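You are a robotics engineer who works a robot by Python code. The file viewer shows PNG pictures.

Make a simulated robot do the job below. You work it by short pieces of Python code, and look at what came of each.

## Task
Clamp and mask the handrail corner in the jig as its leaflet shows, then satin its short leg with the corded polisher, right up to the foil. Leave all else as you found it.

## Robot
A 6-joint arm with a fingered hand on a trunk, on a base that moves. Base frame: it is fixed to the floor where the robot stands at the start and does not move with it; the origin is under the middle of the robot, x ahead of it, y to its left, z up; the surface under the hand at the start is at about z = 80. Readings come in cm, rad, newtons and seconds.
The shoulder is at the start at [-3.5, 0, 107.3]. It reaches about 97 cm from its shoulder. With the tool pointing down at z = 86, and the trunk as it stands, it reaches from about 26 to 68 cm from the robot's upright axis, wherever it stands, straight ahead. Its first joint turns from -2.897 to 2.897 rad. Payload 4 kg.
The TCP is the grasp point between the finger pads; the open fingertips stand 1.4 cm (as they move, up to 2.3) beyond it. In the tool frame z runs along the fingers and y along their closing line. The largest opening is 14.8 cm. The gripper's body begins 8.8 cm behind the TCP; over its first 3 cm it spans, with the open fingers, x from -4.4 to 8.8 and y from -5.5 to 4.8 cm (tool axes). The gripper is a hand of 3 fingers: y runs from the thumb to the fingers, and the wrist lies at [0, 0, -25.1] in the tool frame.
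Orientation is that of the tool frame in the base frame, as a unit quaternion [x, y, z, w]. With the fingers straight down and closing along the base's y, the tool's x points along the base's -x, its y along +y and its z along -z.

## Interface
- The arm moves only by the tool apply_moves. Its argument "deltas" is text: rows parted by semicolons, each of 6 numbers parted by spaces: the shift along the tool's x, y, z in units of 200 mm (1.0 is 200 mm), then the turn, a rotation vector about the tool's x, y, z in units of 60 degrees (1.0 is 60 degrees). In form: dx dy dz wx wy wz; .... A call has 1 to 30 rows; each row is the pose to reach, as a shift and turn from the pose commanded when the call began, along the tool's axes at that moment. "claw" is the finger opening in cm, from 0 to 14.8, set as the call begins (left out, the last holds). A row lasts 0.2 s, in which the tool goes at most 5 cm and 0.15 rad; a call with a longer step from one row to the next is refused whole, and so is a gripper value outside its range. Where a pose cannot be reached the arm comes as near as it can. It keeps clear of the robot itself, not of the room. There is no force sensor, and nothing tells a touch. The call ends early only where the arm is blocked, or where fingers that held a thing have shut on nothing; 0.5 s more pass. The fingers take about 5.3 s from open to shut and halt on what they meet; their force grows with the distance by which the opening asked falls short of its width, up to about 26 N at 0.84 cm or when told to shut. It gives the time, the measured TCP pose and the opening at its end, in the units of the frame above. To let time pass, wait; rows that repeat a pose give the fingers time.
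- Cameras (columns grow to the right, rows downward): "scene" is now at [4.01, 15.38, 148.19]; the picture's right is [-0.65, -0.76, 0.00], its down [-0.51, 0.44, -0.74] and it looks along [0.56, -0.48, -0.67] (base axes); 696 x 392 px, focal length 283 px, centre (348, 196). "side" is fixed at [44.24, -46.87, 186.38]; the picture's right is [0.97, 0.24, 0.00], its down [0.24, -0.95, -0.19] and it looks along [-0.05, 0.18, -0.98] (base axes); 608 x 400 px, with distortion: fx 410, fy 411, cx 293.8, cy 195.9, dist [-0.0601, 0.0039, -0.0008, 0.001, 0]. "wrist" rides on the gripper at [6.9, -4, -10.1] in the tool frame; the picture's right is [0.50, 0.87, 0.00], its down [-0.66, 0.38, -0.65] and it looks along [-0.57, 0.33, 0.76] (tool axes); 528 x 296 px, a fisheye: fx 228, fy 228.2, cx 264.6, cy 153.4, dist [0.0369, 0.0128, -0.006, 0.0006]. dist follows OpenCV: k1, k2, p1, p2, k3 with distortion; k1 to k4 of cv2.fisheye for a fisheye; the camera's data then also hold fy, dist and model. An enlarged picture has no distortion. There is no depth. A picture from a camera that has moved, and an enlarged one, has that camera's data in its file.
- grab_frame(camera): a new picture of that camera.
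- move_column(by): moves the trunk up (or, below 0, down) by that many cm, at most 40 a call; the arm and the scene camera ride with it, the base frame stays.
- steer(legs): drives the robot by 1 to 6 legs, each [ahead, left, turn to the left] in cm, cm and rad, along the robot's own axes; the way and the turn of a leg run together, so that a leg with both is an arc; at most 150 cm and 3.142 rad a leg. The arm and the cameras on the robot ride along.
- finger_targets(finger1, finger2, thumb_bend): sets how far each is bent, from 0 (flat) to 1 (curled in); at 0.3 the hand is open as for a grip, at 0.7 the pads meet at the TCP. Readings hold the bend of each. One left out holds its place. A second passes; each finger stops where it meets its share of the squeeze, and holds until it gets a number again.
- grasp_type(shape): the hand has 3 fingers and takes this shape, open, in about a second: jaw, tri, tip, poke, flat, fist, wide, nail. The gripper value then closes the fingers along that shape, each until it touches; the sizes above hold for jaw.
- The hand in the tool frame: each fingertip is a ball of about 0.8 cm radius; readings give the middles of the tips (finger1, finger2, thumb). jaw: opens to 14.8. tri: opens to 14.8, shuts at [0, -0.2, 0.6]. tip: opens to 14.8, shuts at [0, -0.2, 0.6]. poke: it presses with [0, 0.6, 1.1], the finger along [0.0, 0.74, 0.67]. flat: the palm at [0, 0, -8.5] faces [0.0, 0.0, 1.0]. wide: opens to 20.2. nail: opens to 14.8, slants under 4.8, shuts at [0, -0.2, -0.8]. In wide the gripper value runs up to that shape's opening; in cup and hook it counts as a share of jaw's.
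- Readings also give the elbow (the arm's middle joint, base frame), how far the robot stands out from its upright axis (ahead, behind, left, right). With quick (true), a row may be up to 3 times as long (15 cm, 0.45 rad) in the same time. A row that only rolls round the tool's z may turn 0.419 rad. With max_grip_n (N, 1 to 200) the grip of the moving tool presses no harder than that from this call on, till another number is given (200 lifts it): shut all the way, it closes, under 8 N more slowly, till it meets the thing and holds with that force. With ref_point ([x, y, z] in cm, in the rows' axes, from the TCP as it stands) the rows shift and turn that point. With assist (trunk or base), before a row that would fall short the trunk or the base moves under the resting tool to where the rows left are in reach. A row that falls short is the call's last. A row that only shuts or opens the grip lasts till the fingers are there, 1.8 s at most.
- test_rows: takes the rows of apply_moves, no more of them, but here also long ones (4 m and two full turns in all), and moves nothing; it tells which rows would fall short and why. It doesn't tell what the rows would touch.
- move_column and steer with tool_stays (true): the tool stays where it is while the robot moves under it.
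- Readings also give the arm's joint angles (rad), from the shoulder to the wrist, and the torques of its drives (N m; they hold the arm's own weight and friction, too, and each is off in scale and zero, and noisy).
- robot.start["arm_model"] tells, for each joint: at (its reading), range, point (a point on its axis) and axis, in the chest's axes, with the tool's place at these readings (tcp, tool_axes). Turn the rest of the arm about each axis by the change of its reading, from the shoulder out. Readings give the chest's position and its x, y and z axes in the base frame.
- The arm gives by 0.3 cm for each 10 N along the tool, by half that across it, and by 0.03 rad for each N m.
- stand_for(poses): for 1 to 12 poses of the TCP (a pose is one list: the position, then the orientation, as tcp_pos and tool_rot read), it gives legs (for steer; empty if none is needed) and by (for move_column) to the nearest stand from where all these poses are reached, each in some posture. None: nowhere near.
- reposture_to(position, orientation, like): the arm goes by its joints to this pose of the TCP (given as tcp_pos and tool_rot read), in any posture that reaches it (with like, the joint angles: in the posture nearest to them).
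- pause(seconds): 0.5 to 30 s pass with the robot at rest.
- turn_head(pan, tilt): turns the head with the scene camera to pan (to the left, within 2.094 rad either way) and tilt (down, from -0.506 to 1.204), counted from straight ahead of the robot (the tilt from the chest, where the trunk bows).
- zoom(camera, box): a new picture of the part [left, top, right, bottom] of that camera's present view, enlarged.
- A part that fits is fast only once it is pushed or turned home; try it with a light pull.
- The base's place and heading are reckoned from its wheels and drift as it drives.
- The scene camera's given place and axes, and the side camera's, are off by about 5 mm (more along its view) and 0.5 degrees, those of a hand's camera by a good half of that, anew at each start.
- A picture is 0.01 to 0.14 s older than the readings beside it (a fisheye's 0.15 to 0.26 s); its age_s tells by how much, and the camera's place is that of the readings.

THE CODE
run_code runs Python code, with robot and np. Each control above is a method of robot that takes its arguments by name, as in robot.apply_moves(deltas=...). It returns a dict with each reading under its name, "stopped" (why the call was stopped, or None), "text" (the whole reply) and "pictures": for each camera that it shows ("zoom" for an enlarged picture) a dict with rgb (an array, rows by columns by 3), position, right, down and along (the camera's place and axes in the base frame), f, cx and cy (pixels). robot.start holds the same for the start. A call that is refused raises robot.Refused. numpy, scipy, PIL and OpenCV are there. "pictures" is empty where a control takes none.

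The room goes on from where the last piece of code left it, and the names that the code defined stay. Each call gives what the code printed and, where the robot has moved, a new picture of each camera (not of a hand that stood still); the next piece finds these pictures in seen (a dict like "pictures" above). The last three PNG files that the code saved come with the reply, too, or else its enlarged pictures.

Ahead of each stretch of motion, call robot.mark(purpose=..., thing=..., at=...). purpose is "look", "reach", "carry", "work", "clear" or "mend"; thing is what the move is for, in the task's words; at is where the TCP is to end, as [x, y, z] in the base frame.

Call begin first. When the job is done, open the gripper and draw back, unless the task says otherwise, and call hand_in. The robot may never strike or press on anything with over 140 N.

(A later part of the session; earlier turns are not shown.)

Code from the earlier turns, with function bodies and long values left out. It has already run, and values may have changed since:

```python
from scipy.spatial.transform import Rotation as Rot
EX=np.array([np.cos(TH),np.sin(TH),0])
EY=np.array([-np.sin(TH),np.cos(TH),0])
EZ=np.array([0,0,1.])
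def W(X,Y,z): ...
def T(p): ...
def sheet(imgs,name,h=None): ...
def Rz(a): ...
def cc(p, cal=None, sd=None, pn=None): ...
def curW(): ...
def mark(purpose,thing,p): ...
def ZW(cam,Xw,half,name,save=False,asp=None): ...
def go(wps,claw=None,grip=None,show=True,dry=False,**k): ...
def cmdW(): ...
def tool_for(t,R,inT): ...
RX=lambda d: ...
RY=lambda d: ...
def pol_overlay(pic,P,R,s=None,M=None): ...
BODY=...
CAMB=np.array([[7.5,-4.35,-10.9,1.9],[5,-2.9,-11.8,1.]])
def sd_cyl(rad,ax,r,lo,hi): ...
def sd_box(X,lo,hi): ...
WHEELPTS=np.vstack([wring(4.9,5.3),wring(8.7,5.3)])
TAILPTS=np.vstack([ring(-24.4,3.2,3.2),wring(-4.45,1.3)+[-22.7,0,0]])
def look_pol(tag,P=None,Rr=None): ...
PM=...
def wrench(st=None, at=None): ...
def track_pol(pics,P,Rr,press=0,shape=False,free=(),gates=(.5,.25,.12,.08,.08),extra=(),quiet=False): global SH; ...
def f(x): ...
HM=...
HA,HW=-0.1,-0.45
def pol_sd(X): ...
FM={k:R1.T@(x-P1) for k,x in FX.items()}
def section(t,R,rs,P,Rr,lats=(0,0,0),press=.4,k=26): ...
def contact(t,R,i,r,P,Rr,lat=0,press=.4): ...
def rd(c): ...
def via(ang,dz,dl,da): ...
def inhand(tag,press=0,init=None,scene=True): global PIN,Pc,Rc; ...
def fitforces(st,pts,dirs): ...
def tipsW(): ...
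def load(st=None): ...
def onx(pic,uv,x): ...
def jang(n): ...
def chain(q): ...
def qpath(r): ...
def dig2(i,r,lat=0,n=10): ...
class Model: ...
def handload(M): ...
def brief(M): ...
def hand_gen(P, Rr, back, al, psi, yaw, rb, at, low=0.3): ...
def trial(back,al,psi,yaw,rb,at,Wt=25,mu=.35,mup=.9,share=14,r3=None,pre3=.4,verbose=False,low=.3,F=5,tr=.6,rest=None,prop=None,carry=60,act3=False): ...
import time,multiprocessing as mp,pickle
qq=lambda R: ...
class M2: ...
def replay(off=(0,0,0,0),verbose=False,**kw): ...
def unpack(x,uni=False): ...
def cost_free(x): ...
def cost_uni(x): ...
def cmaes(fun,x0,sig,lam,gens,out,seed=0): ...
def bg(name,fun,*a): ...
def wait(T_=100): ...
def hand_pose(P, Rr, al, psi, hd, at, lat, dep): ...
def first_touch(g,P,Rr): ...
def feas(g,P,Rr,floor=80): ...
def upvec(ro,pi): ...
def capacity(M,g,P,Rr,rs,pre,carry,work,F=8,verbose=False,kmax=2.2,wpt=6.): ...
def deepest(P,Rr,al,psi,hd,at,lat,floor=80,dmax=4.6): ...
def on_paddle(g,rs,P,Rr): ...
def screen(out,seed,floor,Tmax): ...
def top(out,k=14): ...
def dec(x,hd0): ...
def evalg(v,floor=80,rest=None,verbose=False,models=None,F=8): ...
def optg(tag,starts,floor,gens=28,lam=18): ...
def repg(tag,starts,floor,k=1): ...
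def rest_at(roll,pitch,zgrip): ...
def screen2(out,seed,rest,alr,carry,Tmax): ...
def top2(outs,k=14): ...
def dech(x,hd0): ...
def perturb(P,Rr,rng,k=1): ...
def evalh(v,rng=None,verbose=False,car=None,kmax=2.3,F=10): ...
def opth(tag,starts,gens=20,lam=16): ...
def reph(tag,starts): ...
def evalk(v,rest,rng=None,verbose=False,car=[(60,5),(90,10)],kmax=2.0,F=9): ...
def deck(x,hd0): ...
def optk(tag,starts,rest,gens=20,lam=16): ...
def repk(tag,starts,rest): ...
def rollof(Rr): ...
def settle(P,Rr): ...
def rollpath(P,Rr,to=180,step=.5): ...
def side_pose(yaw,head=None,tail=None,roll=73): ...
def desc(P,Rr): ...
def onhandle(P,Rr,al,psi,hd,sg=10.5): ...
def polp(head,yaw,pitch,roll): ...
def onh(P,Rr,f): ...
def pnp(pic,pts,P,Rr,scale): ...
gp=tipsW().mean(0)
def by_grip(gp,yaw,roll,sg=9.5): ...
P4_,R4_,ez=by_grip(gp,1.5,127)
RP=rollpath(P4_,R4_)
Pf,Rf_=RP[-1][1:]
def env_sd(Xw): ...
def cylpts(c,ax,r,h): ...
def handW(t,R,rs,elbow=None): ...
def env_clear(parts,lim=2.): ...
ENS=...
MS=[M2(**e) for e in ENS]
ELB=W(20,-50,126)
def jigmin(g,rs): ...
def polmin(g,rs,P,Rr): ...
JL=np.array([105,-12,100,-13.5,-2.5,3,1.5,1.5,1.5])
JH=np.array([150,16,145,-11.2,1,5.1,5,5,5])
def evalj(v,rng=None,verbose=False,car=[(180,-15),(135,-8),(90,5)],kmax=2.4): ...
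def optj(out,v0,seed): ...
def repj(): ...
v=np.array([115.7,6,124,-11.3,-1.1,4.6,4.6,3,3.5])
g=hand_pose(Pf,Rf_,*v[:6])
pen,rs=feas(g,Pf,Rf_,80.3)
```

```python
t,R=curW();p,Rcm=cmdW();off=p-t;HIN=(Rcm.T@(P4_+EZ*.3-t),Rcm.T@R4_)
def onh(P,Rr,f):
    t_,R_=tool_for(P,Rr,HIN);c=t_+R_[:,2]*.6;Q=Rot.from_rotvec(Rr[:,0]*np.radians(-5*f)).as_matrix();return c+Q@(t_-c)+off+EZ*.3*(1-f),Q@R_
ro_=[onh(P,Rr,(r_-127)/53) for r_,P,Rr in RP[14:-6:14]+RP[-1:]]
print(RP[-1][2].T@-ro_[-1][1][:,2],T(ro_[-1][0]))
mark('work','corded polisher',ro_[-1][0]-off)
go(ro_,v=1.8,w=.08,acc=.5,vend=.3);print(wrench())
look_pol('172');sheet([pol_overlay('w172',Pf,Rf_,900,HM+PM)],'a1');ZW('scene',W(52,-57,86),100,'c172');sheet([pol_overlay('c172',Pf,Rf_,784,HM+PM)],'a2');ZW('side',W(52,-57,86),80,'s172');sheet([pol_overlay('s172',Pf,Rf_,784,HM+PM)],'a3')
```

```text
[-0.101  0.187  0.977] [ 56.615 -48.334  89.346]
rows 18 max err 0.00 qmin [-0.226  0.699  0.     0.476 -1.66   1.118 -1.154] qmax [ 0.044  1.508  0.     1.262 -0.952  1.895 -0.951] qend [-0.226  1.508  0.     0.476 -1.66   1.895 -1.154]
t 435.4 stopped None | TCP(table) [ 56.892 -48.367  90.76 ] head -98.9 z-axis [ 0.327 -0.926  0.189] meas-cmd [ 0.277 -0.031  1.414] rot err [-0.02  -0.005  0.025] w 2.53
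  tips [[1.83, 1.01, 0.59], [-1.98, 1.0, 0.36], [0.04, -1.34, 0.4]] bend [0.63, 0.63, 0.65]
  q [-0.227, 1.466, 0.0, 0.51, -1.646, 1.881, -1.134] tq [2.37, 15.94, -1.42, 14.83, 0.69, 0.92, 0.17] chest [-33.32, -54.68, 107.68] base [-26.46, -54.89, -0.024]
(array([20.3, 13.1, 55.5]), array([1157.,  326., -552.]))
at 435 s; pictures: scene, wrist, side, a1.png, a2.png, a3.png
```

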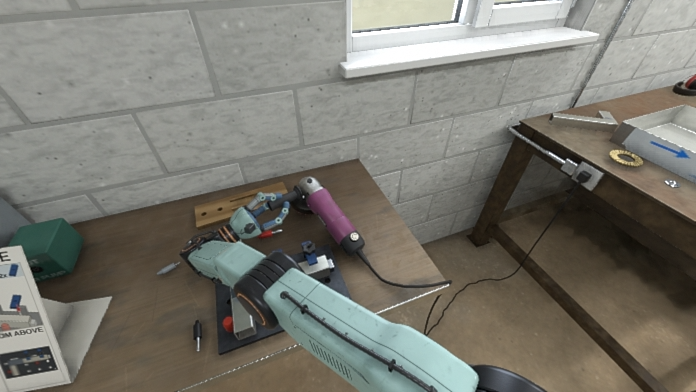

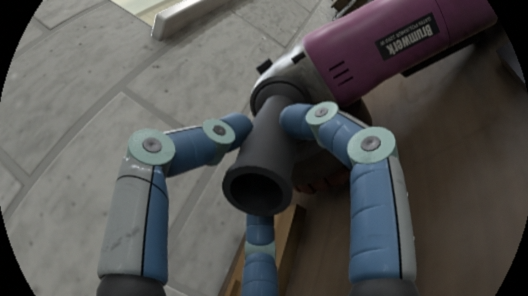

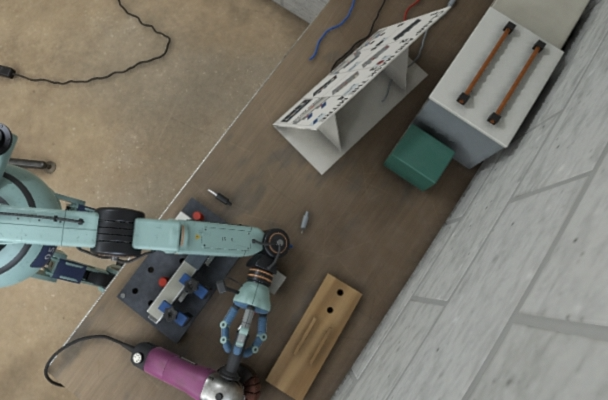

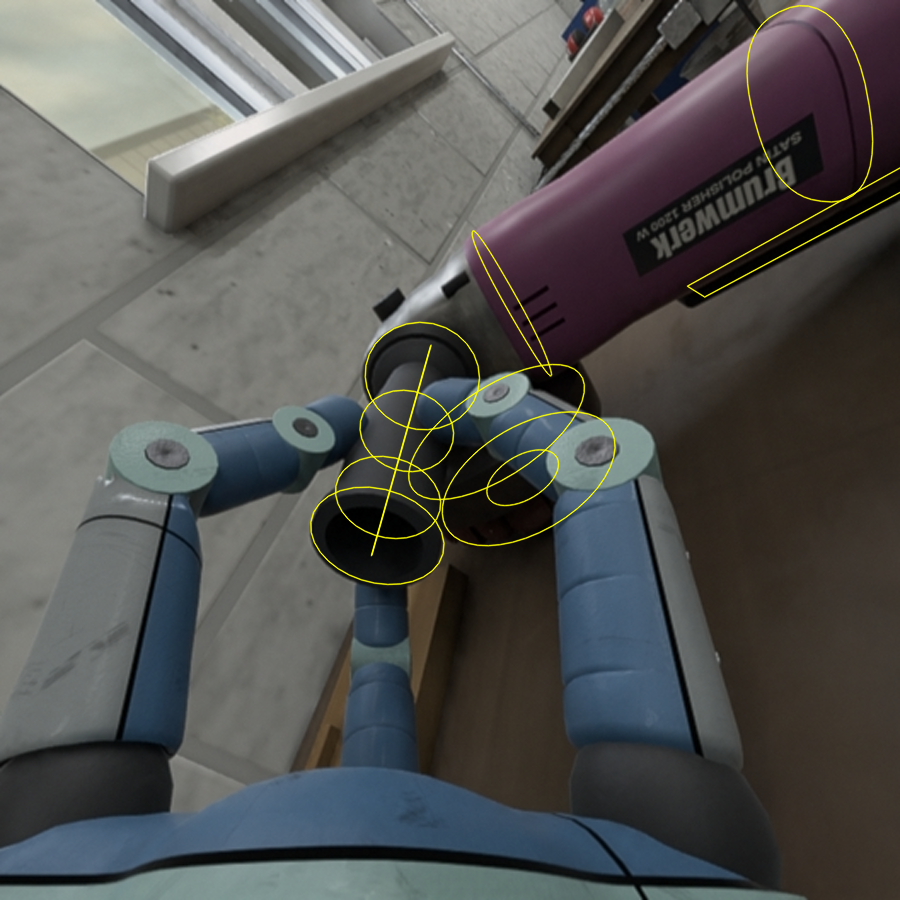

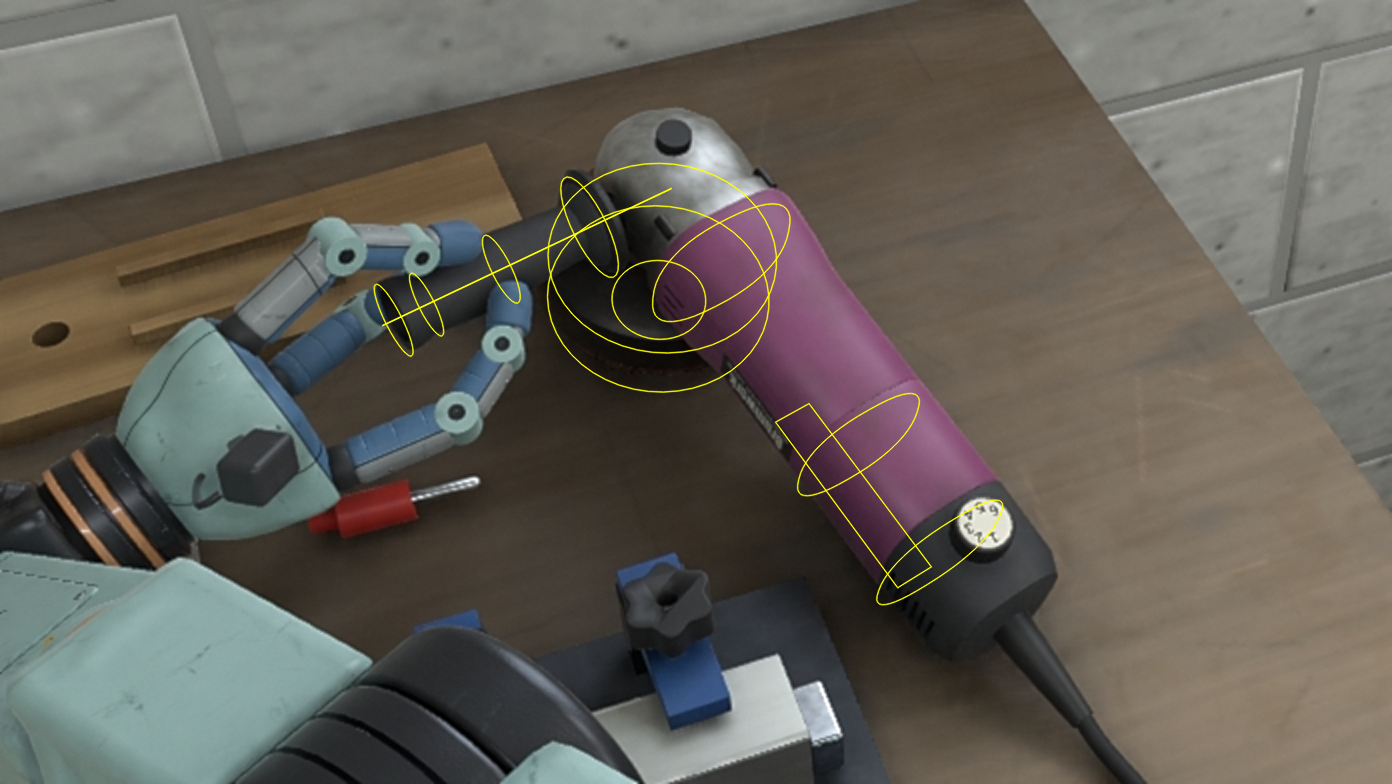

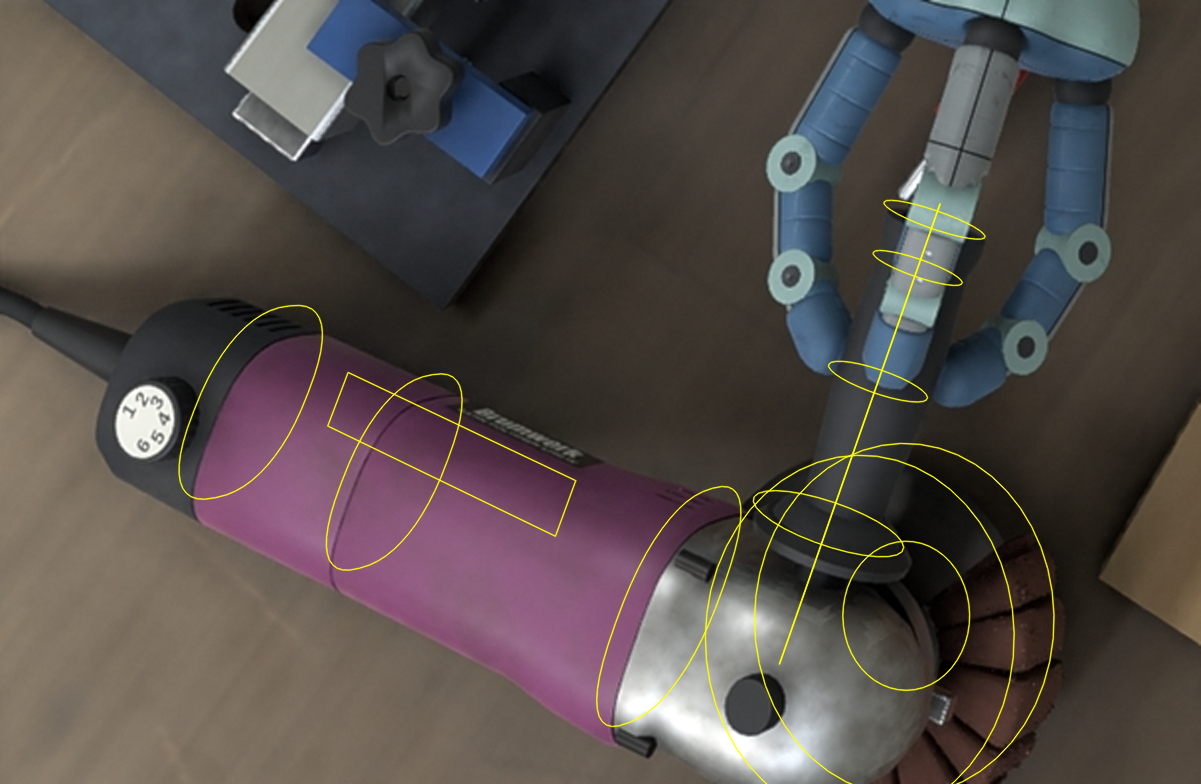

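```python
p,Rcm=cmdW();c=p+Rcm[:,2]*.6;ax=np.cross(-Rcm[:,2],EZ);ax/=np.linalg.norm(ax)
Q=Rot.from_rotvec(ax*np.radians(27)).as_matrix();g=(c+Q@(p-c)+EZ*.1,Q@Rcm)
wr=T(g[0]-g[1][:,2]*25.1);print('wrist',wr,Rf_.T@-g[1][:,2]);assert wr[2]>94
mark('mend','corded polisher',g[0])
go([g],v=2,w=.09,acc=.6,vend=.6);print(wrench())
look_pol('173');sheet([pol_overlay('w173',Pf,Rf_,900,HM+PM)],'a1');b=ZW('scene',W(48,-35,82),130,'c173');sheet([b['rgb']],'a2',900);s_=ZW('side',W(48,-32,82),100,'s173');sheet([s_['rgb']],'a3',900)
```

```text
wrist [ 48.608 -25.451  96.2  ] [ 0.03  -0.261  0.965]
rows 9 max err 0.00 qmin [-0.238  1.173  0.     0.466 -1.64   1.632 -1.165] qmax [-0.23   1.502  0.     0.826 -1.258  1.883 -1.061] qend [-0.23   1.173  0.     0.826 -1.258  1.632 -1.063]
t 437.7 stopped None | TCP(table) [ 56.421 -48.226  90.35 ] head 134.1 z-axis [ 0.312 -0.914 -0.259] meas-cmd [-0.197  0.114  0.624] rot err [-0.002  0.007  0.006] w 1.79
  tips [[0.94, 0.85, 0.16], [-1.06, -0.59, -0.18], [-0.04, -0.12, -0.19]] bend [0.69, 0.73, 0.69]
  q [-0.23, 1.157, 0.0, 0.836, -1.251, 1.639, -1.059] tq [3.17, -22.58, -1.47, -5.34, -0.88, -1.79, -0.1] chest [-33.16, -54.58, 107.89] base [-26.49, -54.89, -0.024]
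(array([-11.4,   1.1,   8. ]), array([-7., -6.,  7.]))
at 438 s; pictures: scene, wrist, side, a1.png, a2.png, a3.png
```

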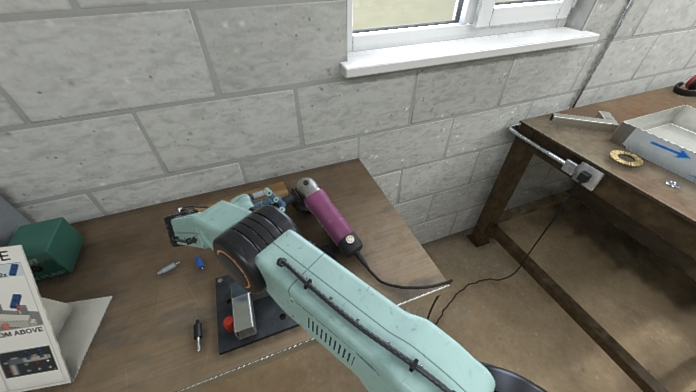

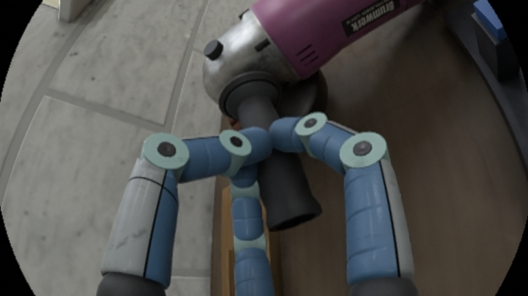

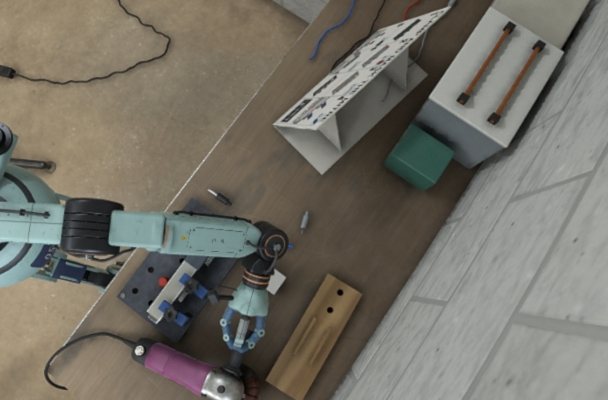

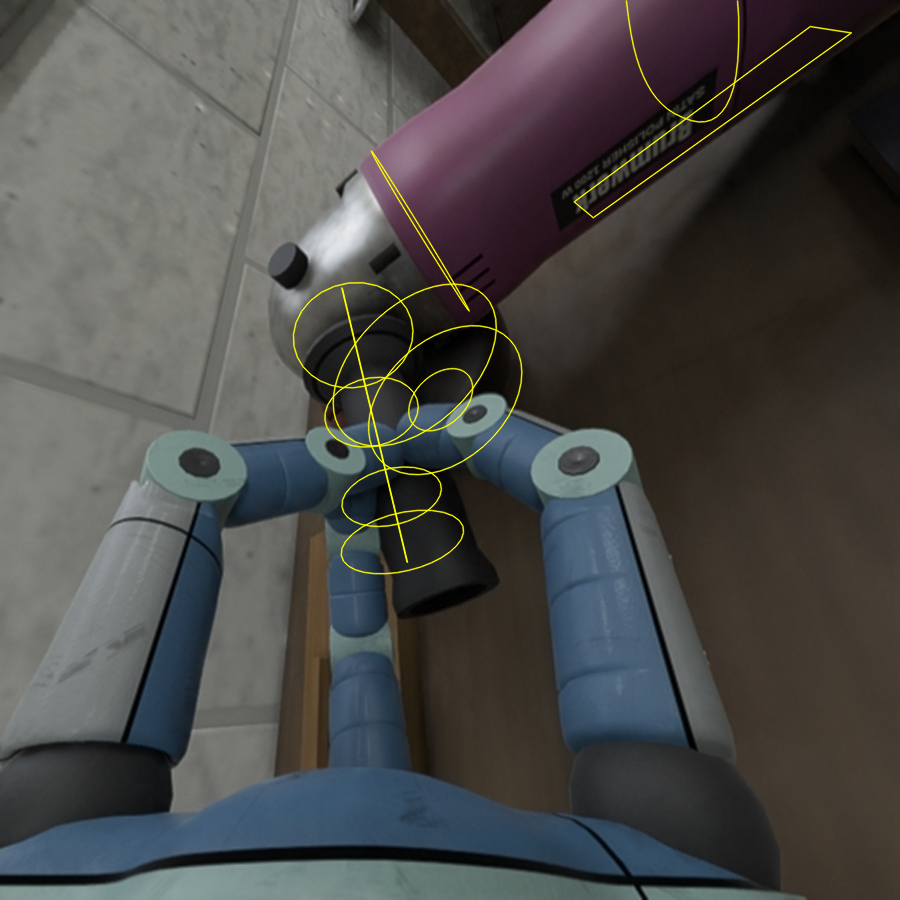

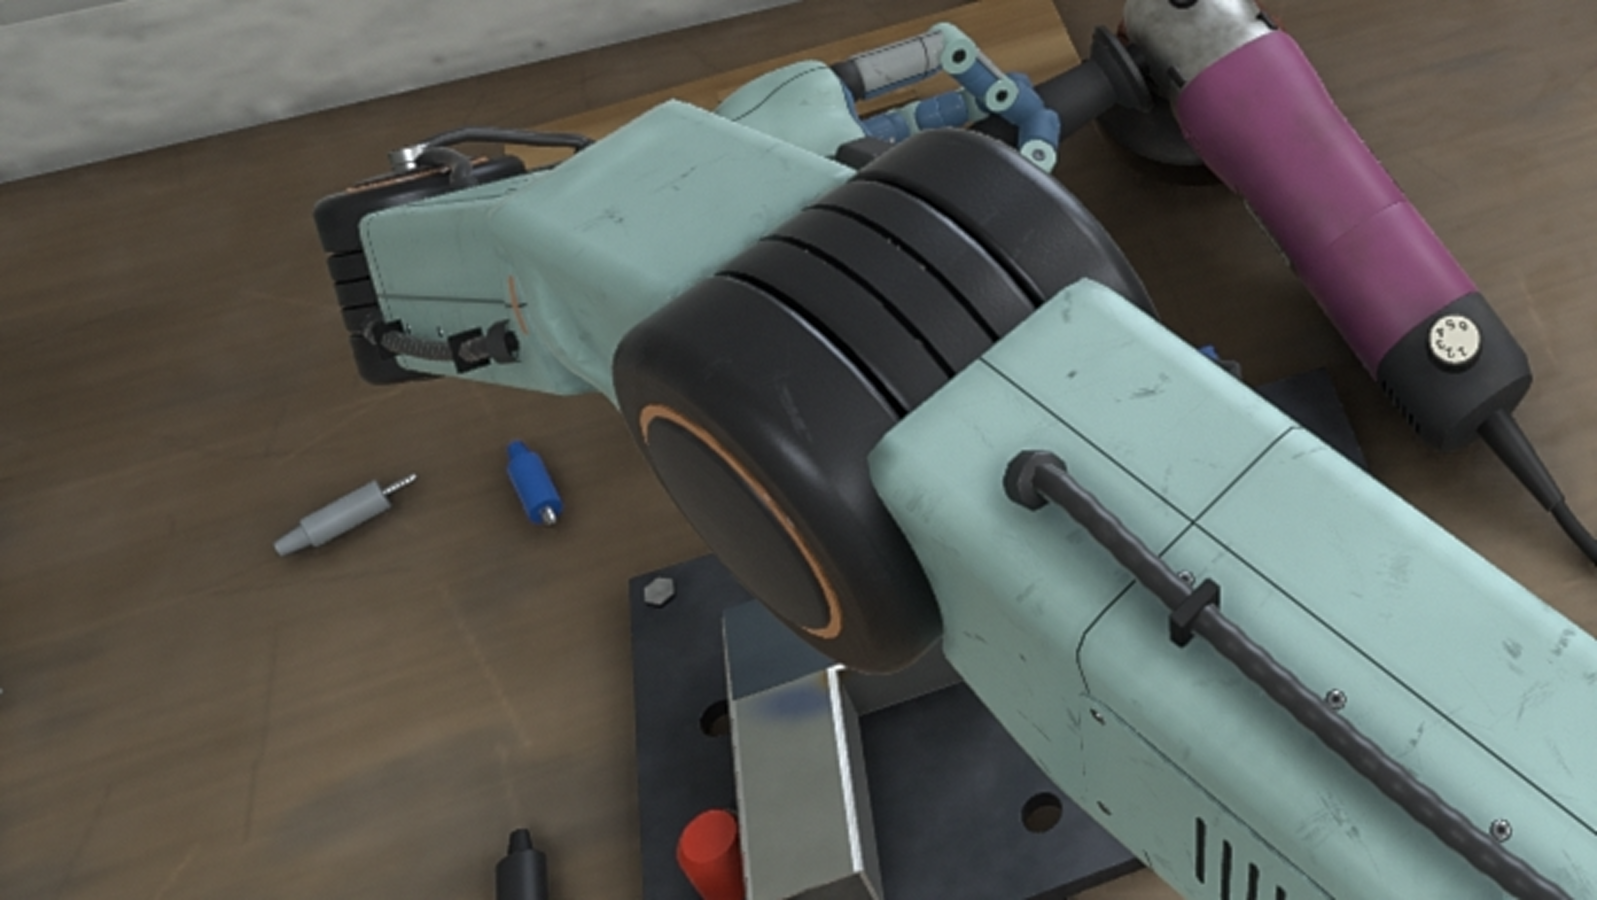

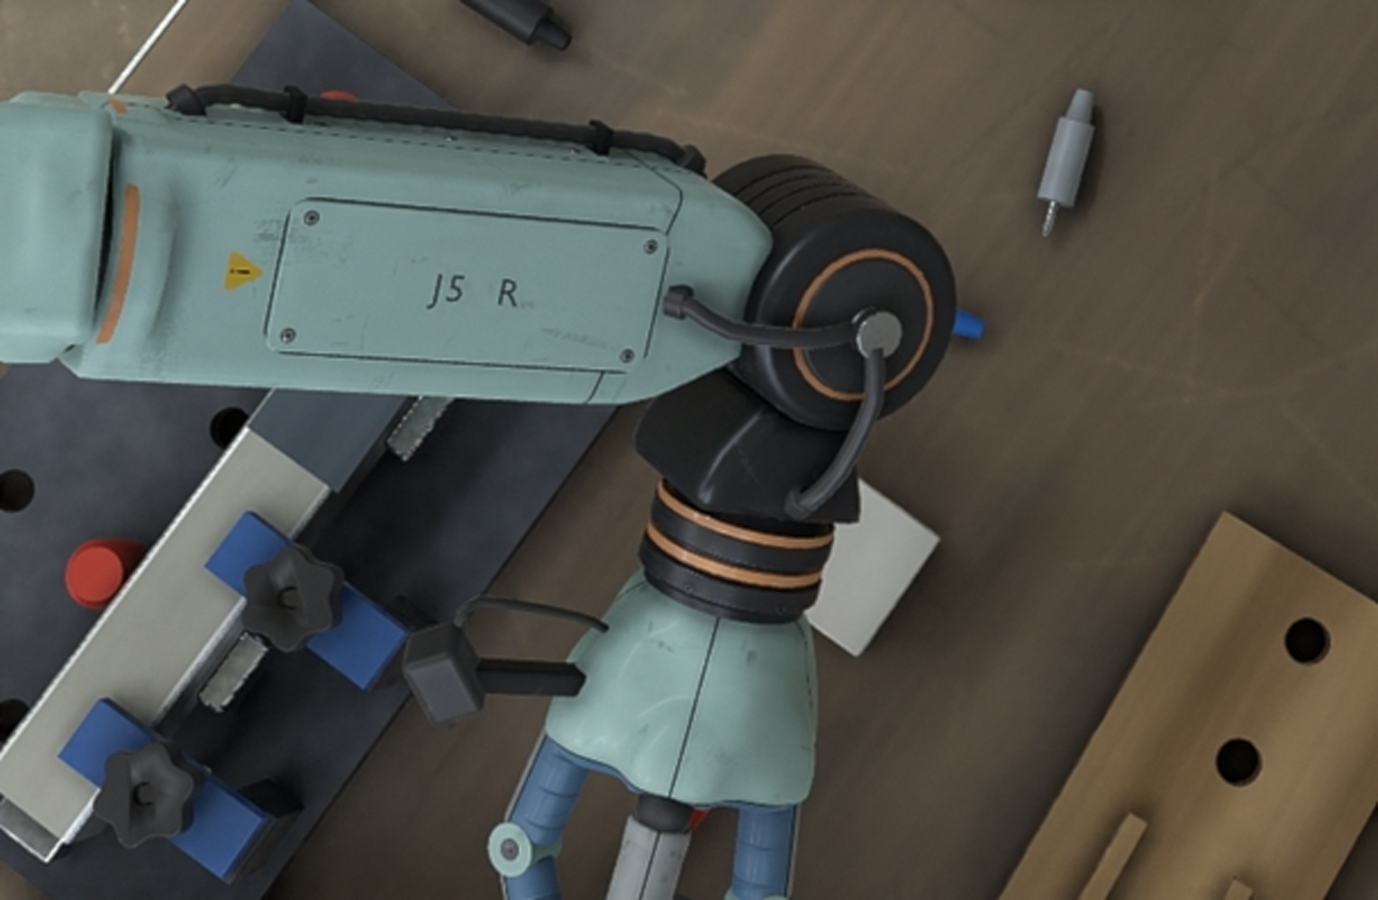

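```python
p,Rcm=cmdW()
Rn=hand_pose(Pf,Rf_,107,2,165,0,0,0)[1];g=(p+EZ*.9,Rn);print(T(g[0]-g[1][:,2]*25.1),np.degrees(Rot.from_matrix(Rn@Rcm.T).magnitude()),env_clear(handW(*g,[8.2]*3,ELB)))
mark('clear','side handle of the corded polisher',g[0])
go([g],v=.3,w=.04,acc=.3,vend=.2,claw=9.5);print(wrench())
look_pol('174');sheet([pol_overlay('w174',Pf,Rf_,900,HM+PM)],'a1');ZW('scene',W(52,-60,86),90,'c174');sheet([pol_overlay('c174',Pf,Rf_,784,HM+PM)],'a2');ZW('side',W(52,-57,86),80,'s174');sheet([pol_overlay('s174',Pf,Rf_,784,HM+PM)],'a3')
```

```text
[ 48.585 -25.696  97.886] 8.736032067962649 {}
rows 5 max err 0.00 qmin [-0.228  1.127  0.     0.843 -1.253  1.605 -1.031] qmax [-0.227  1.162  0.     0.873 -1.234  1.624 -0.91 ] qend [-0.227  1.127  0.     0.873 -1.234  1.605 -0.91 ]
t 439.8 stopped None | TCP(table) [ 56.737 -48.437  90.69 ] head 103.9 z-axis [ 0.314 -0.903 -0.293] meas-cmd [ 0.12  -0.095  0.064] rot err [-0.003  0.006  0.005] w 9.64
  tips [[4.86, 2.85, 0.61], [-4.82, 2.77, 0.66], [0.04, -5.46, 0.55]] bend [0.44, 0.44, 0.44]
  q [-0.225, 1.129, 0.0, 0.859, -1.23, 1.611, -0.916] tq [1.02, -25.49, -1.67, -5.91, -0.73, 0.69, 0.02] chest [-32.98, -54.47, 107.8] base [-26.49, -54.89, -0.024]
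(array([-4.6, -1.9,  1.7]), array([ 14., -10.,  80.]))
at 441 s; pictures: scene, wrist, side, a1.png, a2.png, a3.png
```

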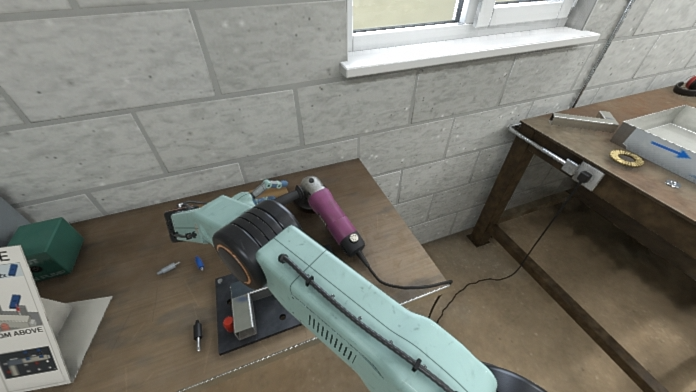

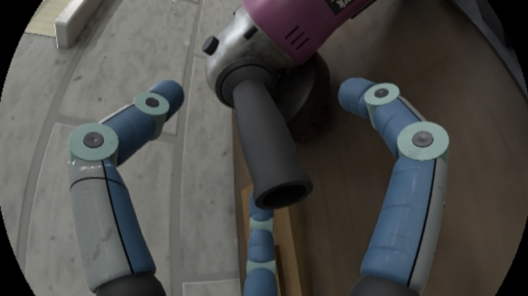

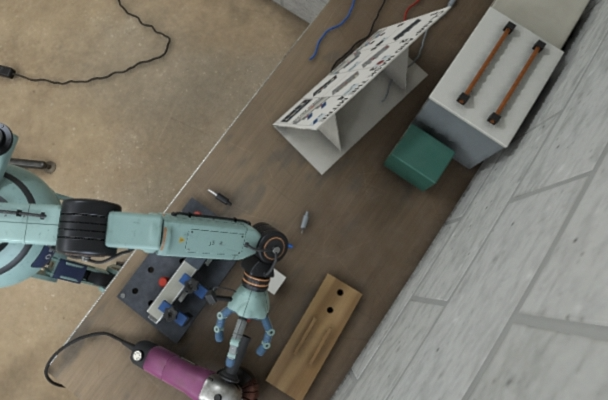

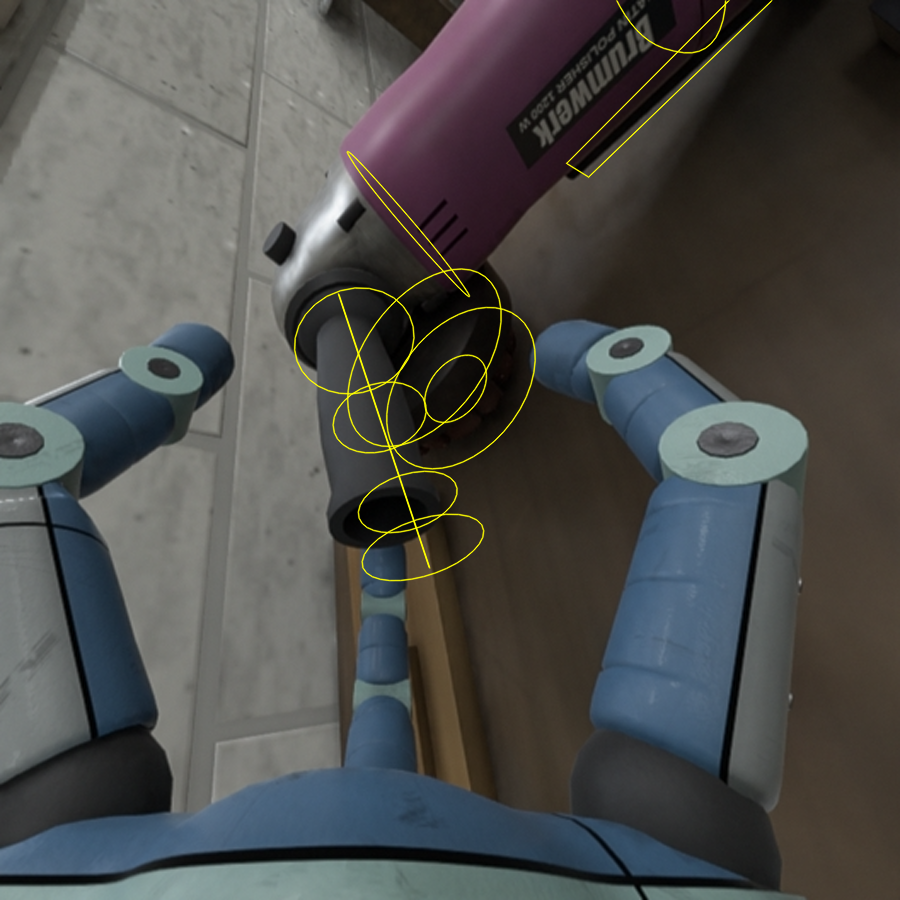

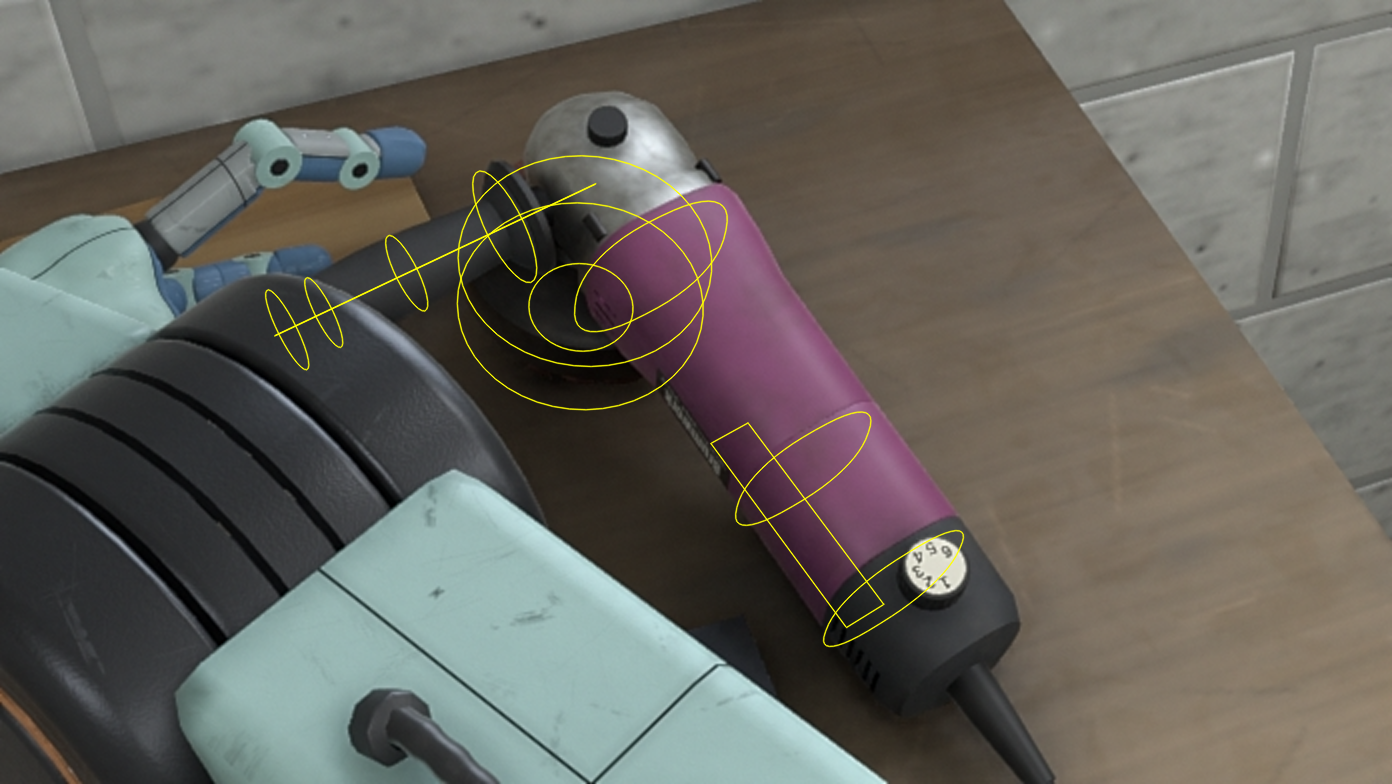

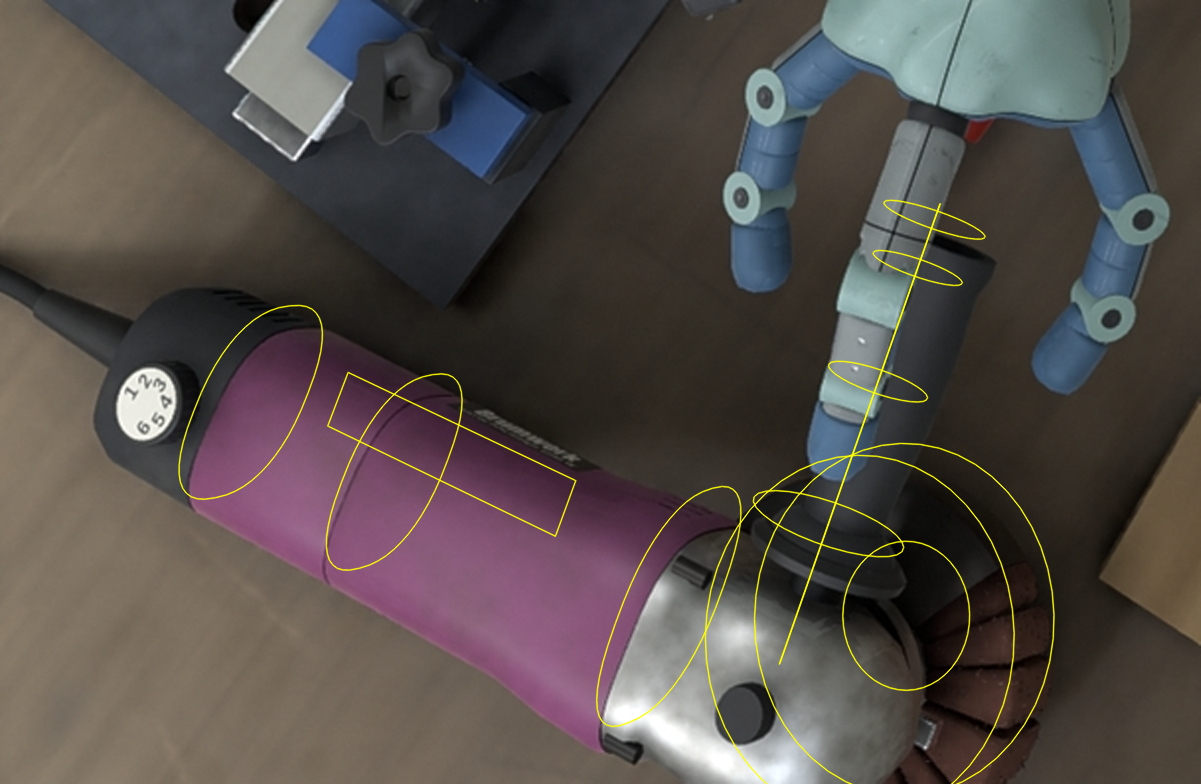

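```python
def s4pose(X,Y,yaw,roll=180):
    Q=Rz(np.radians(yaw))@RY(-16)@RX(-roll)@np.c_[EX,EZ,-EY];P,Q=settle(W(X,Y,89.8),Q)[:2];return W(X,Y,P[2]),Q
Pi,Ri=s4pose(60.0,-58.8,13.8)
for pics in (['c174'],['w174'],['s174'],['c174','w174'],['c174','w174','s174']):
    ex=[]
    if 'w174' in pics:
        sc=cc('w174')['rgb'].shape[0]/900;ex=[('w174',FM['LfS'],np.array([506,124])*sc,5),('w174',FM['LfB'],np.array([527,167])*sc,5),('w174',np.array([HA,HW,14]),np.array([386,521])*sc,3)]
    P3,R3=track_pol(pics,Pi,Ri,extra=ex);print(desc(P3,R3),(P3+TAILPTS@R3.T)[:,2].min().round(2),(P3+WHEELPTS@R3.T)[:,2].min().round(2))
sheet([pol_overlay('w174',P3,R3,700,HM+PM),pol_overlay('c174',P3,R3,700,HM+PM)],'a1',700);sheet([pol_overlay('s174',P3,R3,700,HM+PM)],'a2')
```

```text
res 0.010 {'c174': [258, 25, 68]} axis@grip [ 51.659 -62.156  84.424] a [0.902 0.269 0.337] roll 167.3
head [ 62.3 -59.   88.4] grip [ 51.9 -62.1  84.5] tail [ 40.6 -65.4  80.3] yaw 16.6 roll 167.3 77.11 78.31
res 0.017 {'w174': [97, 44, 0]} axis@grip [ 50.079 -62.164  86.351] a [0.88  0.316 0.354] roll 176.1
head [ 60.5 -58.4  90.5] grip [ 50.3 -62.1  86.5] tail [ 39.3 -66.   82. ] yaw 19.8 roll 176.1 78.88 80.51
res 0.008 {'s174': [165, 0, 11]} axis@grip [ 49.61  -61.605  86.68 ] a [0.902 0.264 0.341] roll -176.7
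head [ 60.3 -58.5  90.7] grip [ 49.9 -61.5  86.8] tail [ 38.6 -64.8  82.5] yaw 16.3 roll 183.3 79.37 80.71
res 0.037 {'c174': [167, 2, 60], 'w174': [108, 12, 0]} axis@grip [ 49.617 -61.588  86.747] a [0.915 0.27  0.301] roll 175.7
head [ 60.4 -58.4  90.3] grip [ 49.9 -61.5  86.8] tail [ 38.5 -64.9  83.1] yaw 16.5 roll 175.7 79.89 80.39
res 0.034 {'c174': [171, 3, 57], 'w174': [118, 7, 0], 's174': [95, 0, 42]} axis@grip [ 49.637 -61.582  86.736] a [0.911 0.271 0.311] roll 176.0
head [ 60.4 -58.4  90.4] grip [ 49.9 -61.5  86.8] tail [ 38.5 -64.9  82.9] yaw 16.6 roll 176.0 79.76 80.48
at 441 s; pictures: a1.png, a2.png
```

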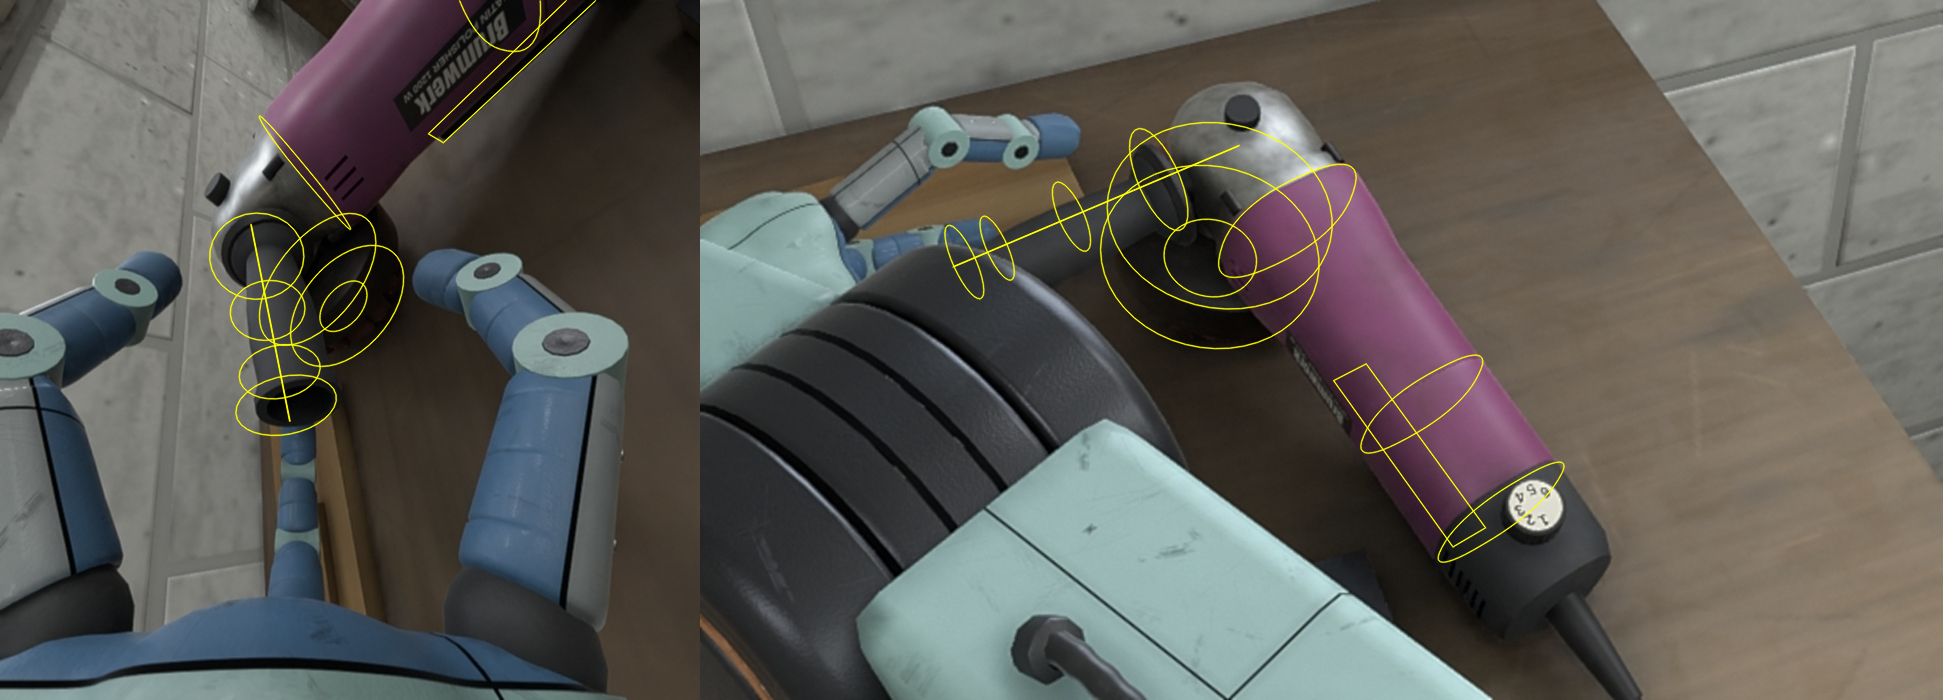

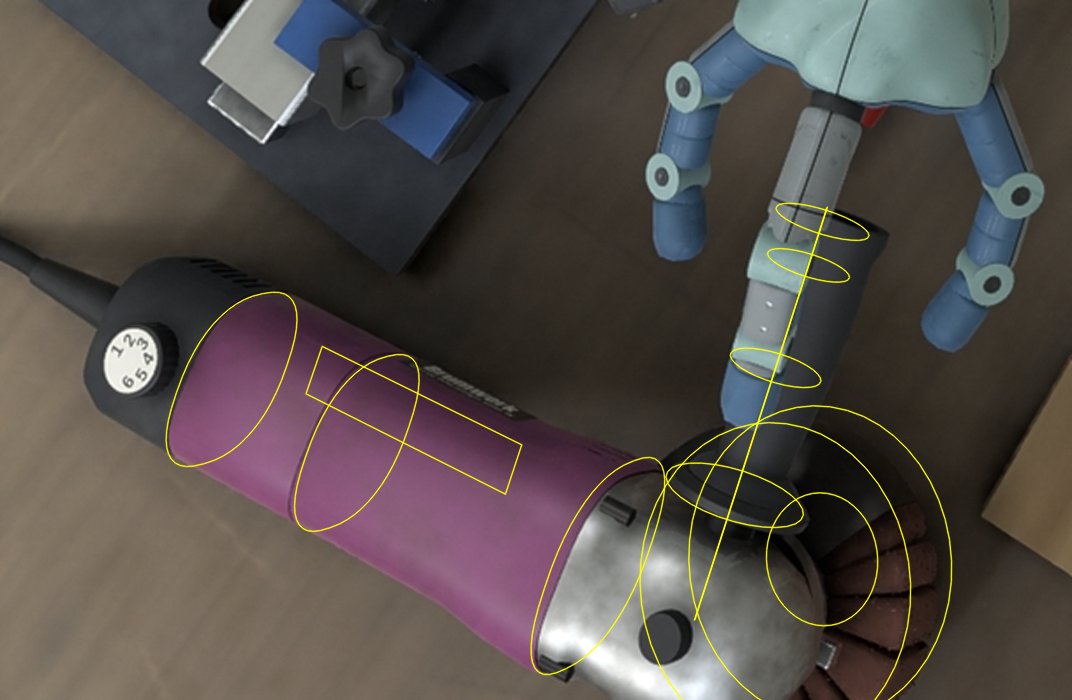

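```python
Rf_=Rz(np.radians(15))@RY(-16.5)@RX(-179)@np.c_[EX,EZ,-EY];Pf=W(49.85,-61.55,86.7)+Rf_[:,0]*11.5
vF=np.array([117,5,122,-11.9,-1.15,4.45])
def clr(v,rs):
    g=hand_pose(Pf,Rf_,*v);jm,bm=jigmin(g,rs);return np.r_[polmin(g,rs,Pf,Rf_),bm,jm]
for r1 in (4.5,5,5.5): print(r1,clr(vF,[8.2,r1,8.2]).round(2))
from scipy.optimize import minimize
for r1 in (5.0,5.6,6.2):
    v=vF.copy();print('r1',r1)
    for dep in (4.45,3.5,2.5,1.5,.5,-.5,-1.5,-2.5,-3.5,-5):
        def f(x):
            vv=np.r_[vF[:5]+x*[8,5,5,1,1],dep];c=clr(vv,[8.2,r1,8.2])*[1,1,1,1,1,.4];return np.log(np.exp(-8*c).sum())/8+.012*(x**2).sum()
        x=minimize(f,(v[:5]-vF[:5])/[8,5,5,1,1],method='Nelder-Mead',options=dict(maxfev=220,initial_simplex=(v[:5]-vF[:5])/[8,5,5,1,1]+np.vstack([np.zeros(5),np.eye(5)*.4]))).x;v=np.r_[vF[:5]+x*[8,5,5,1,1],dep];print('  ',v.round(2),clr(v,[8.2,r1,8.2]).round(2))
```

```text
4.5 [ 0.35 -0.16  0.21  0.73  0.63  1.83]
5 [0.35 0.13 0.21 0.73 0.21 1.83]
5.5 [ 0.35  0.43  0.21  0.73 -0.2   1.83]
r1 5.0
   [107.21   6.16 122.93 -12.15  -1.14   4.45] [0.31 0.21 0.3  0.71 0.64 1.21]
   [105.59   6.69 122.81 -11.89  -0.9    3.5 ] [0.32 0.21 0.3  1.6  0.87 1.03]
   [108.3    8.84 123.16 -12.07  -0.63   2.5 ] [0.28 0.18 0.26 2.43 0.78 1.12]
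   [105.46   5.57 122.51 -11.52  -0.45   1.5 ] [0.23 0.13 0.23 3.6  1.17 0.88]
   [105.1    7.25 122.1  -11.83  -0.25   0.5 ] [0.17 0.07 0.17 4.24 1.17 0.79]
   [121.16   8.63 122.04 -12.98  -0.56  -0.5 ] [0.59 0.48 0.58 5.35 1.89 2.11]
   [115.15  21.77 128.16 -13.14  -0.17  -1.5 ] [0.92 0.84 0.91 3.3  1.87 3.63]
   [119.17  18.83 130.18 -13.08  -0.07  -2.5 ] [1.17 1.08 1.14 4.02 2.59 3.7 ]
   [122.4   11.15 128.82 -12.39  -0.32  -3.5 ] [1.49 1.39 1.46 5.7  3.77 4.22]
   [127.08   6.88 128.13  -9.72  -0.48  -5.  ] [2.42 2.3  2.38 5.97 5.94 6.17]
r1 5.6
   [107.57   3.73 122.65 -11.36  -1.31   4.45] [0.43 0.32 0.43 0.85 0.53 1.68]
   [108.49   4.6  122.61 -11.23  -1.11   3.5 ] [0.48 0.37 0.47 1.7  0.62 1.54]
   [109.03   8.25 123.35 -11.49  -0.91   2.5 ] [0.51 0.4  0.5  2.43 0.67 1.71]
   [106.09   8.01 122.79 -11.52  -0.72   1.5 ] [0.49 0.38 0.47 3.42 0.87 1.44]
   [104.5    7.89 122.36 -11.44  -0.55   0.5 ] [0.45 0.34 0.44 3.82 1.03 1.33]
   [123.1   11.54 122.56 -12.99  -0.84  -0.5 ] [0.9  0.79 0.89 5.15 1.73 2.94]
   [115.99  19.84 127.   -12.9   -0.56  -1.5 ] [1.16 1.07 1.14 3.7  1.8  3.81]
   [120.26  18.15 129.17 -13.05  -0.44  -2.5 ] [1.43 1.32 1.39 4.44 2.5  4.29]
   [122.    11.94 129.04 -12.08  -0.61  -3.5 ] [1.73 1.63 1.71 5.38 3.62 4.72]
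   [127.78   8.19 128.99  -9.8   -0.73  -5.  ] [2.64 2.51 2.59 6.05 5.8  6.46]
r1 6.2
   [107.62   1.65 122.89 -10.05  -1.6    4.45] [0.62 0.48 0.64 0.89 0.67 2.36]
   [113.64   0.25 122.15  -9.22  -1.79   3.5 ] [1.08 0.94 1.08 1.78 1.15 3.4 ]
   [109.14   4.75 122.79  -9.15  -1.62   2.5 ] [1.19 1.08 1.17 2.51 1.46 3.58]
   [110.38   3.38 122.15  -9.03  -1.45   1.5 ] [1.24 1.14 1.23 3.18 1.69 3.55]
   [108.53   5.54 121.76  -8.98  -1.31   0.5 ] [1.24 1.15 1.25 2.67 1.89 3.75]
   [110.5   11.57 122.86  -9.2   -1.16  -0.5 ] [1.22 1.13 1.24 1.91 2.11 4.84]
   [117.99  18.87 126.56 -12.6   -0.9   -1.5 ] [1.41 1.32 1.4  3.95 1.75 4.34]
   [121.43  17.8  128.68 -12.8   -0.77  -2.5 ] [1.67 1.57 1.63 4.61 2.41 4.74]
   [122.21  12.57 129.19 -11.79  -0.89  -3.5 ] [1.97 1.86 1.93 5.2  3.46 5.17]
   [128.13   8.28 128.41  -9.26  -0.97  -5.  ] [2.84 2.68 2.76 5.96 5.7  6.98]
at 441 s; pictures: none, as the robot has not moved
```

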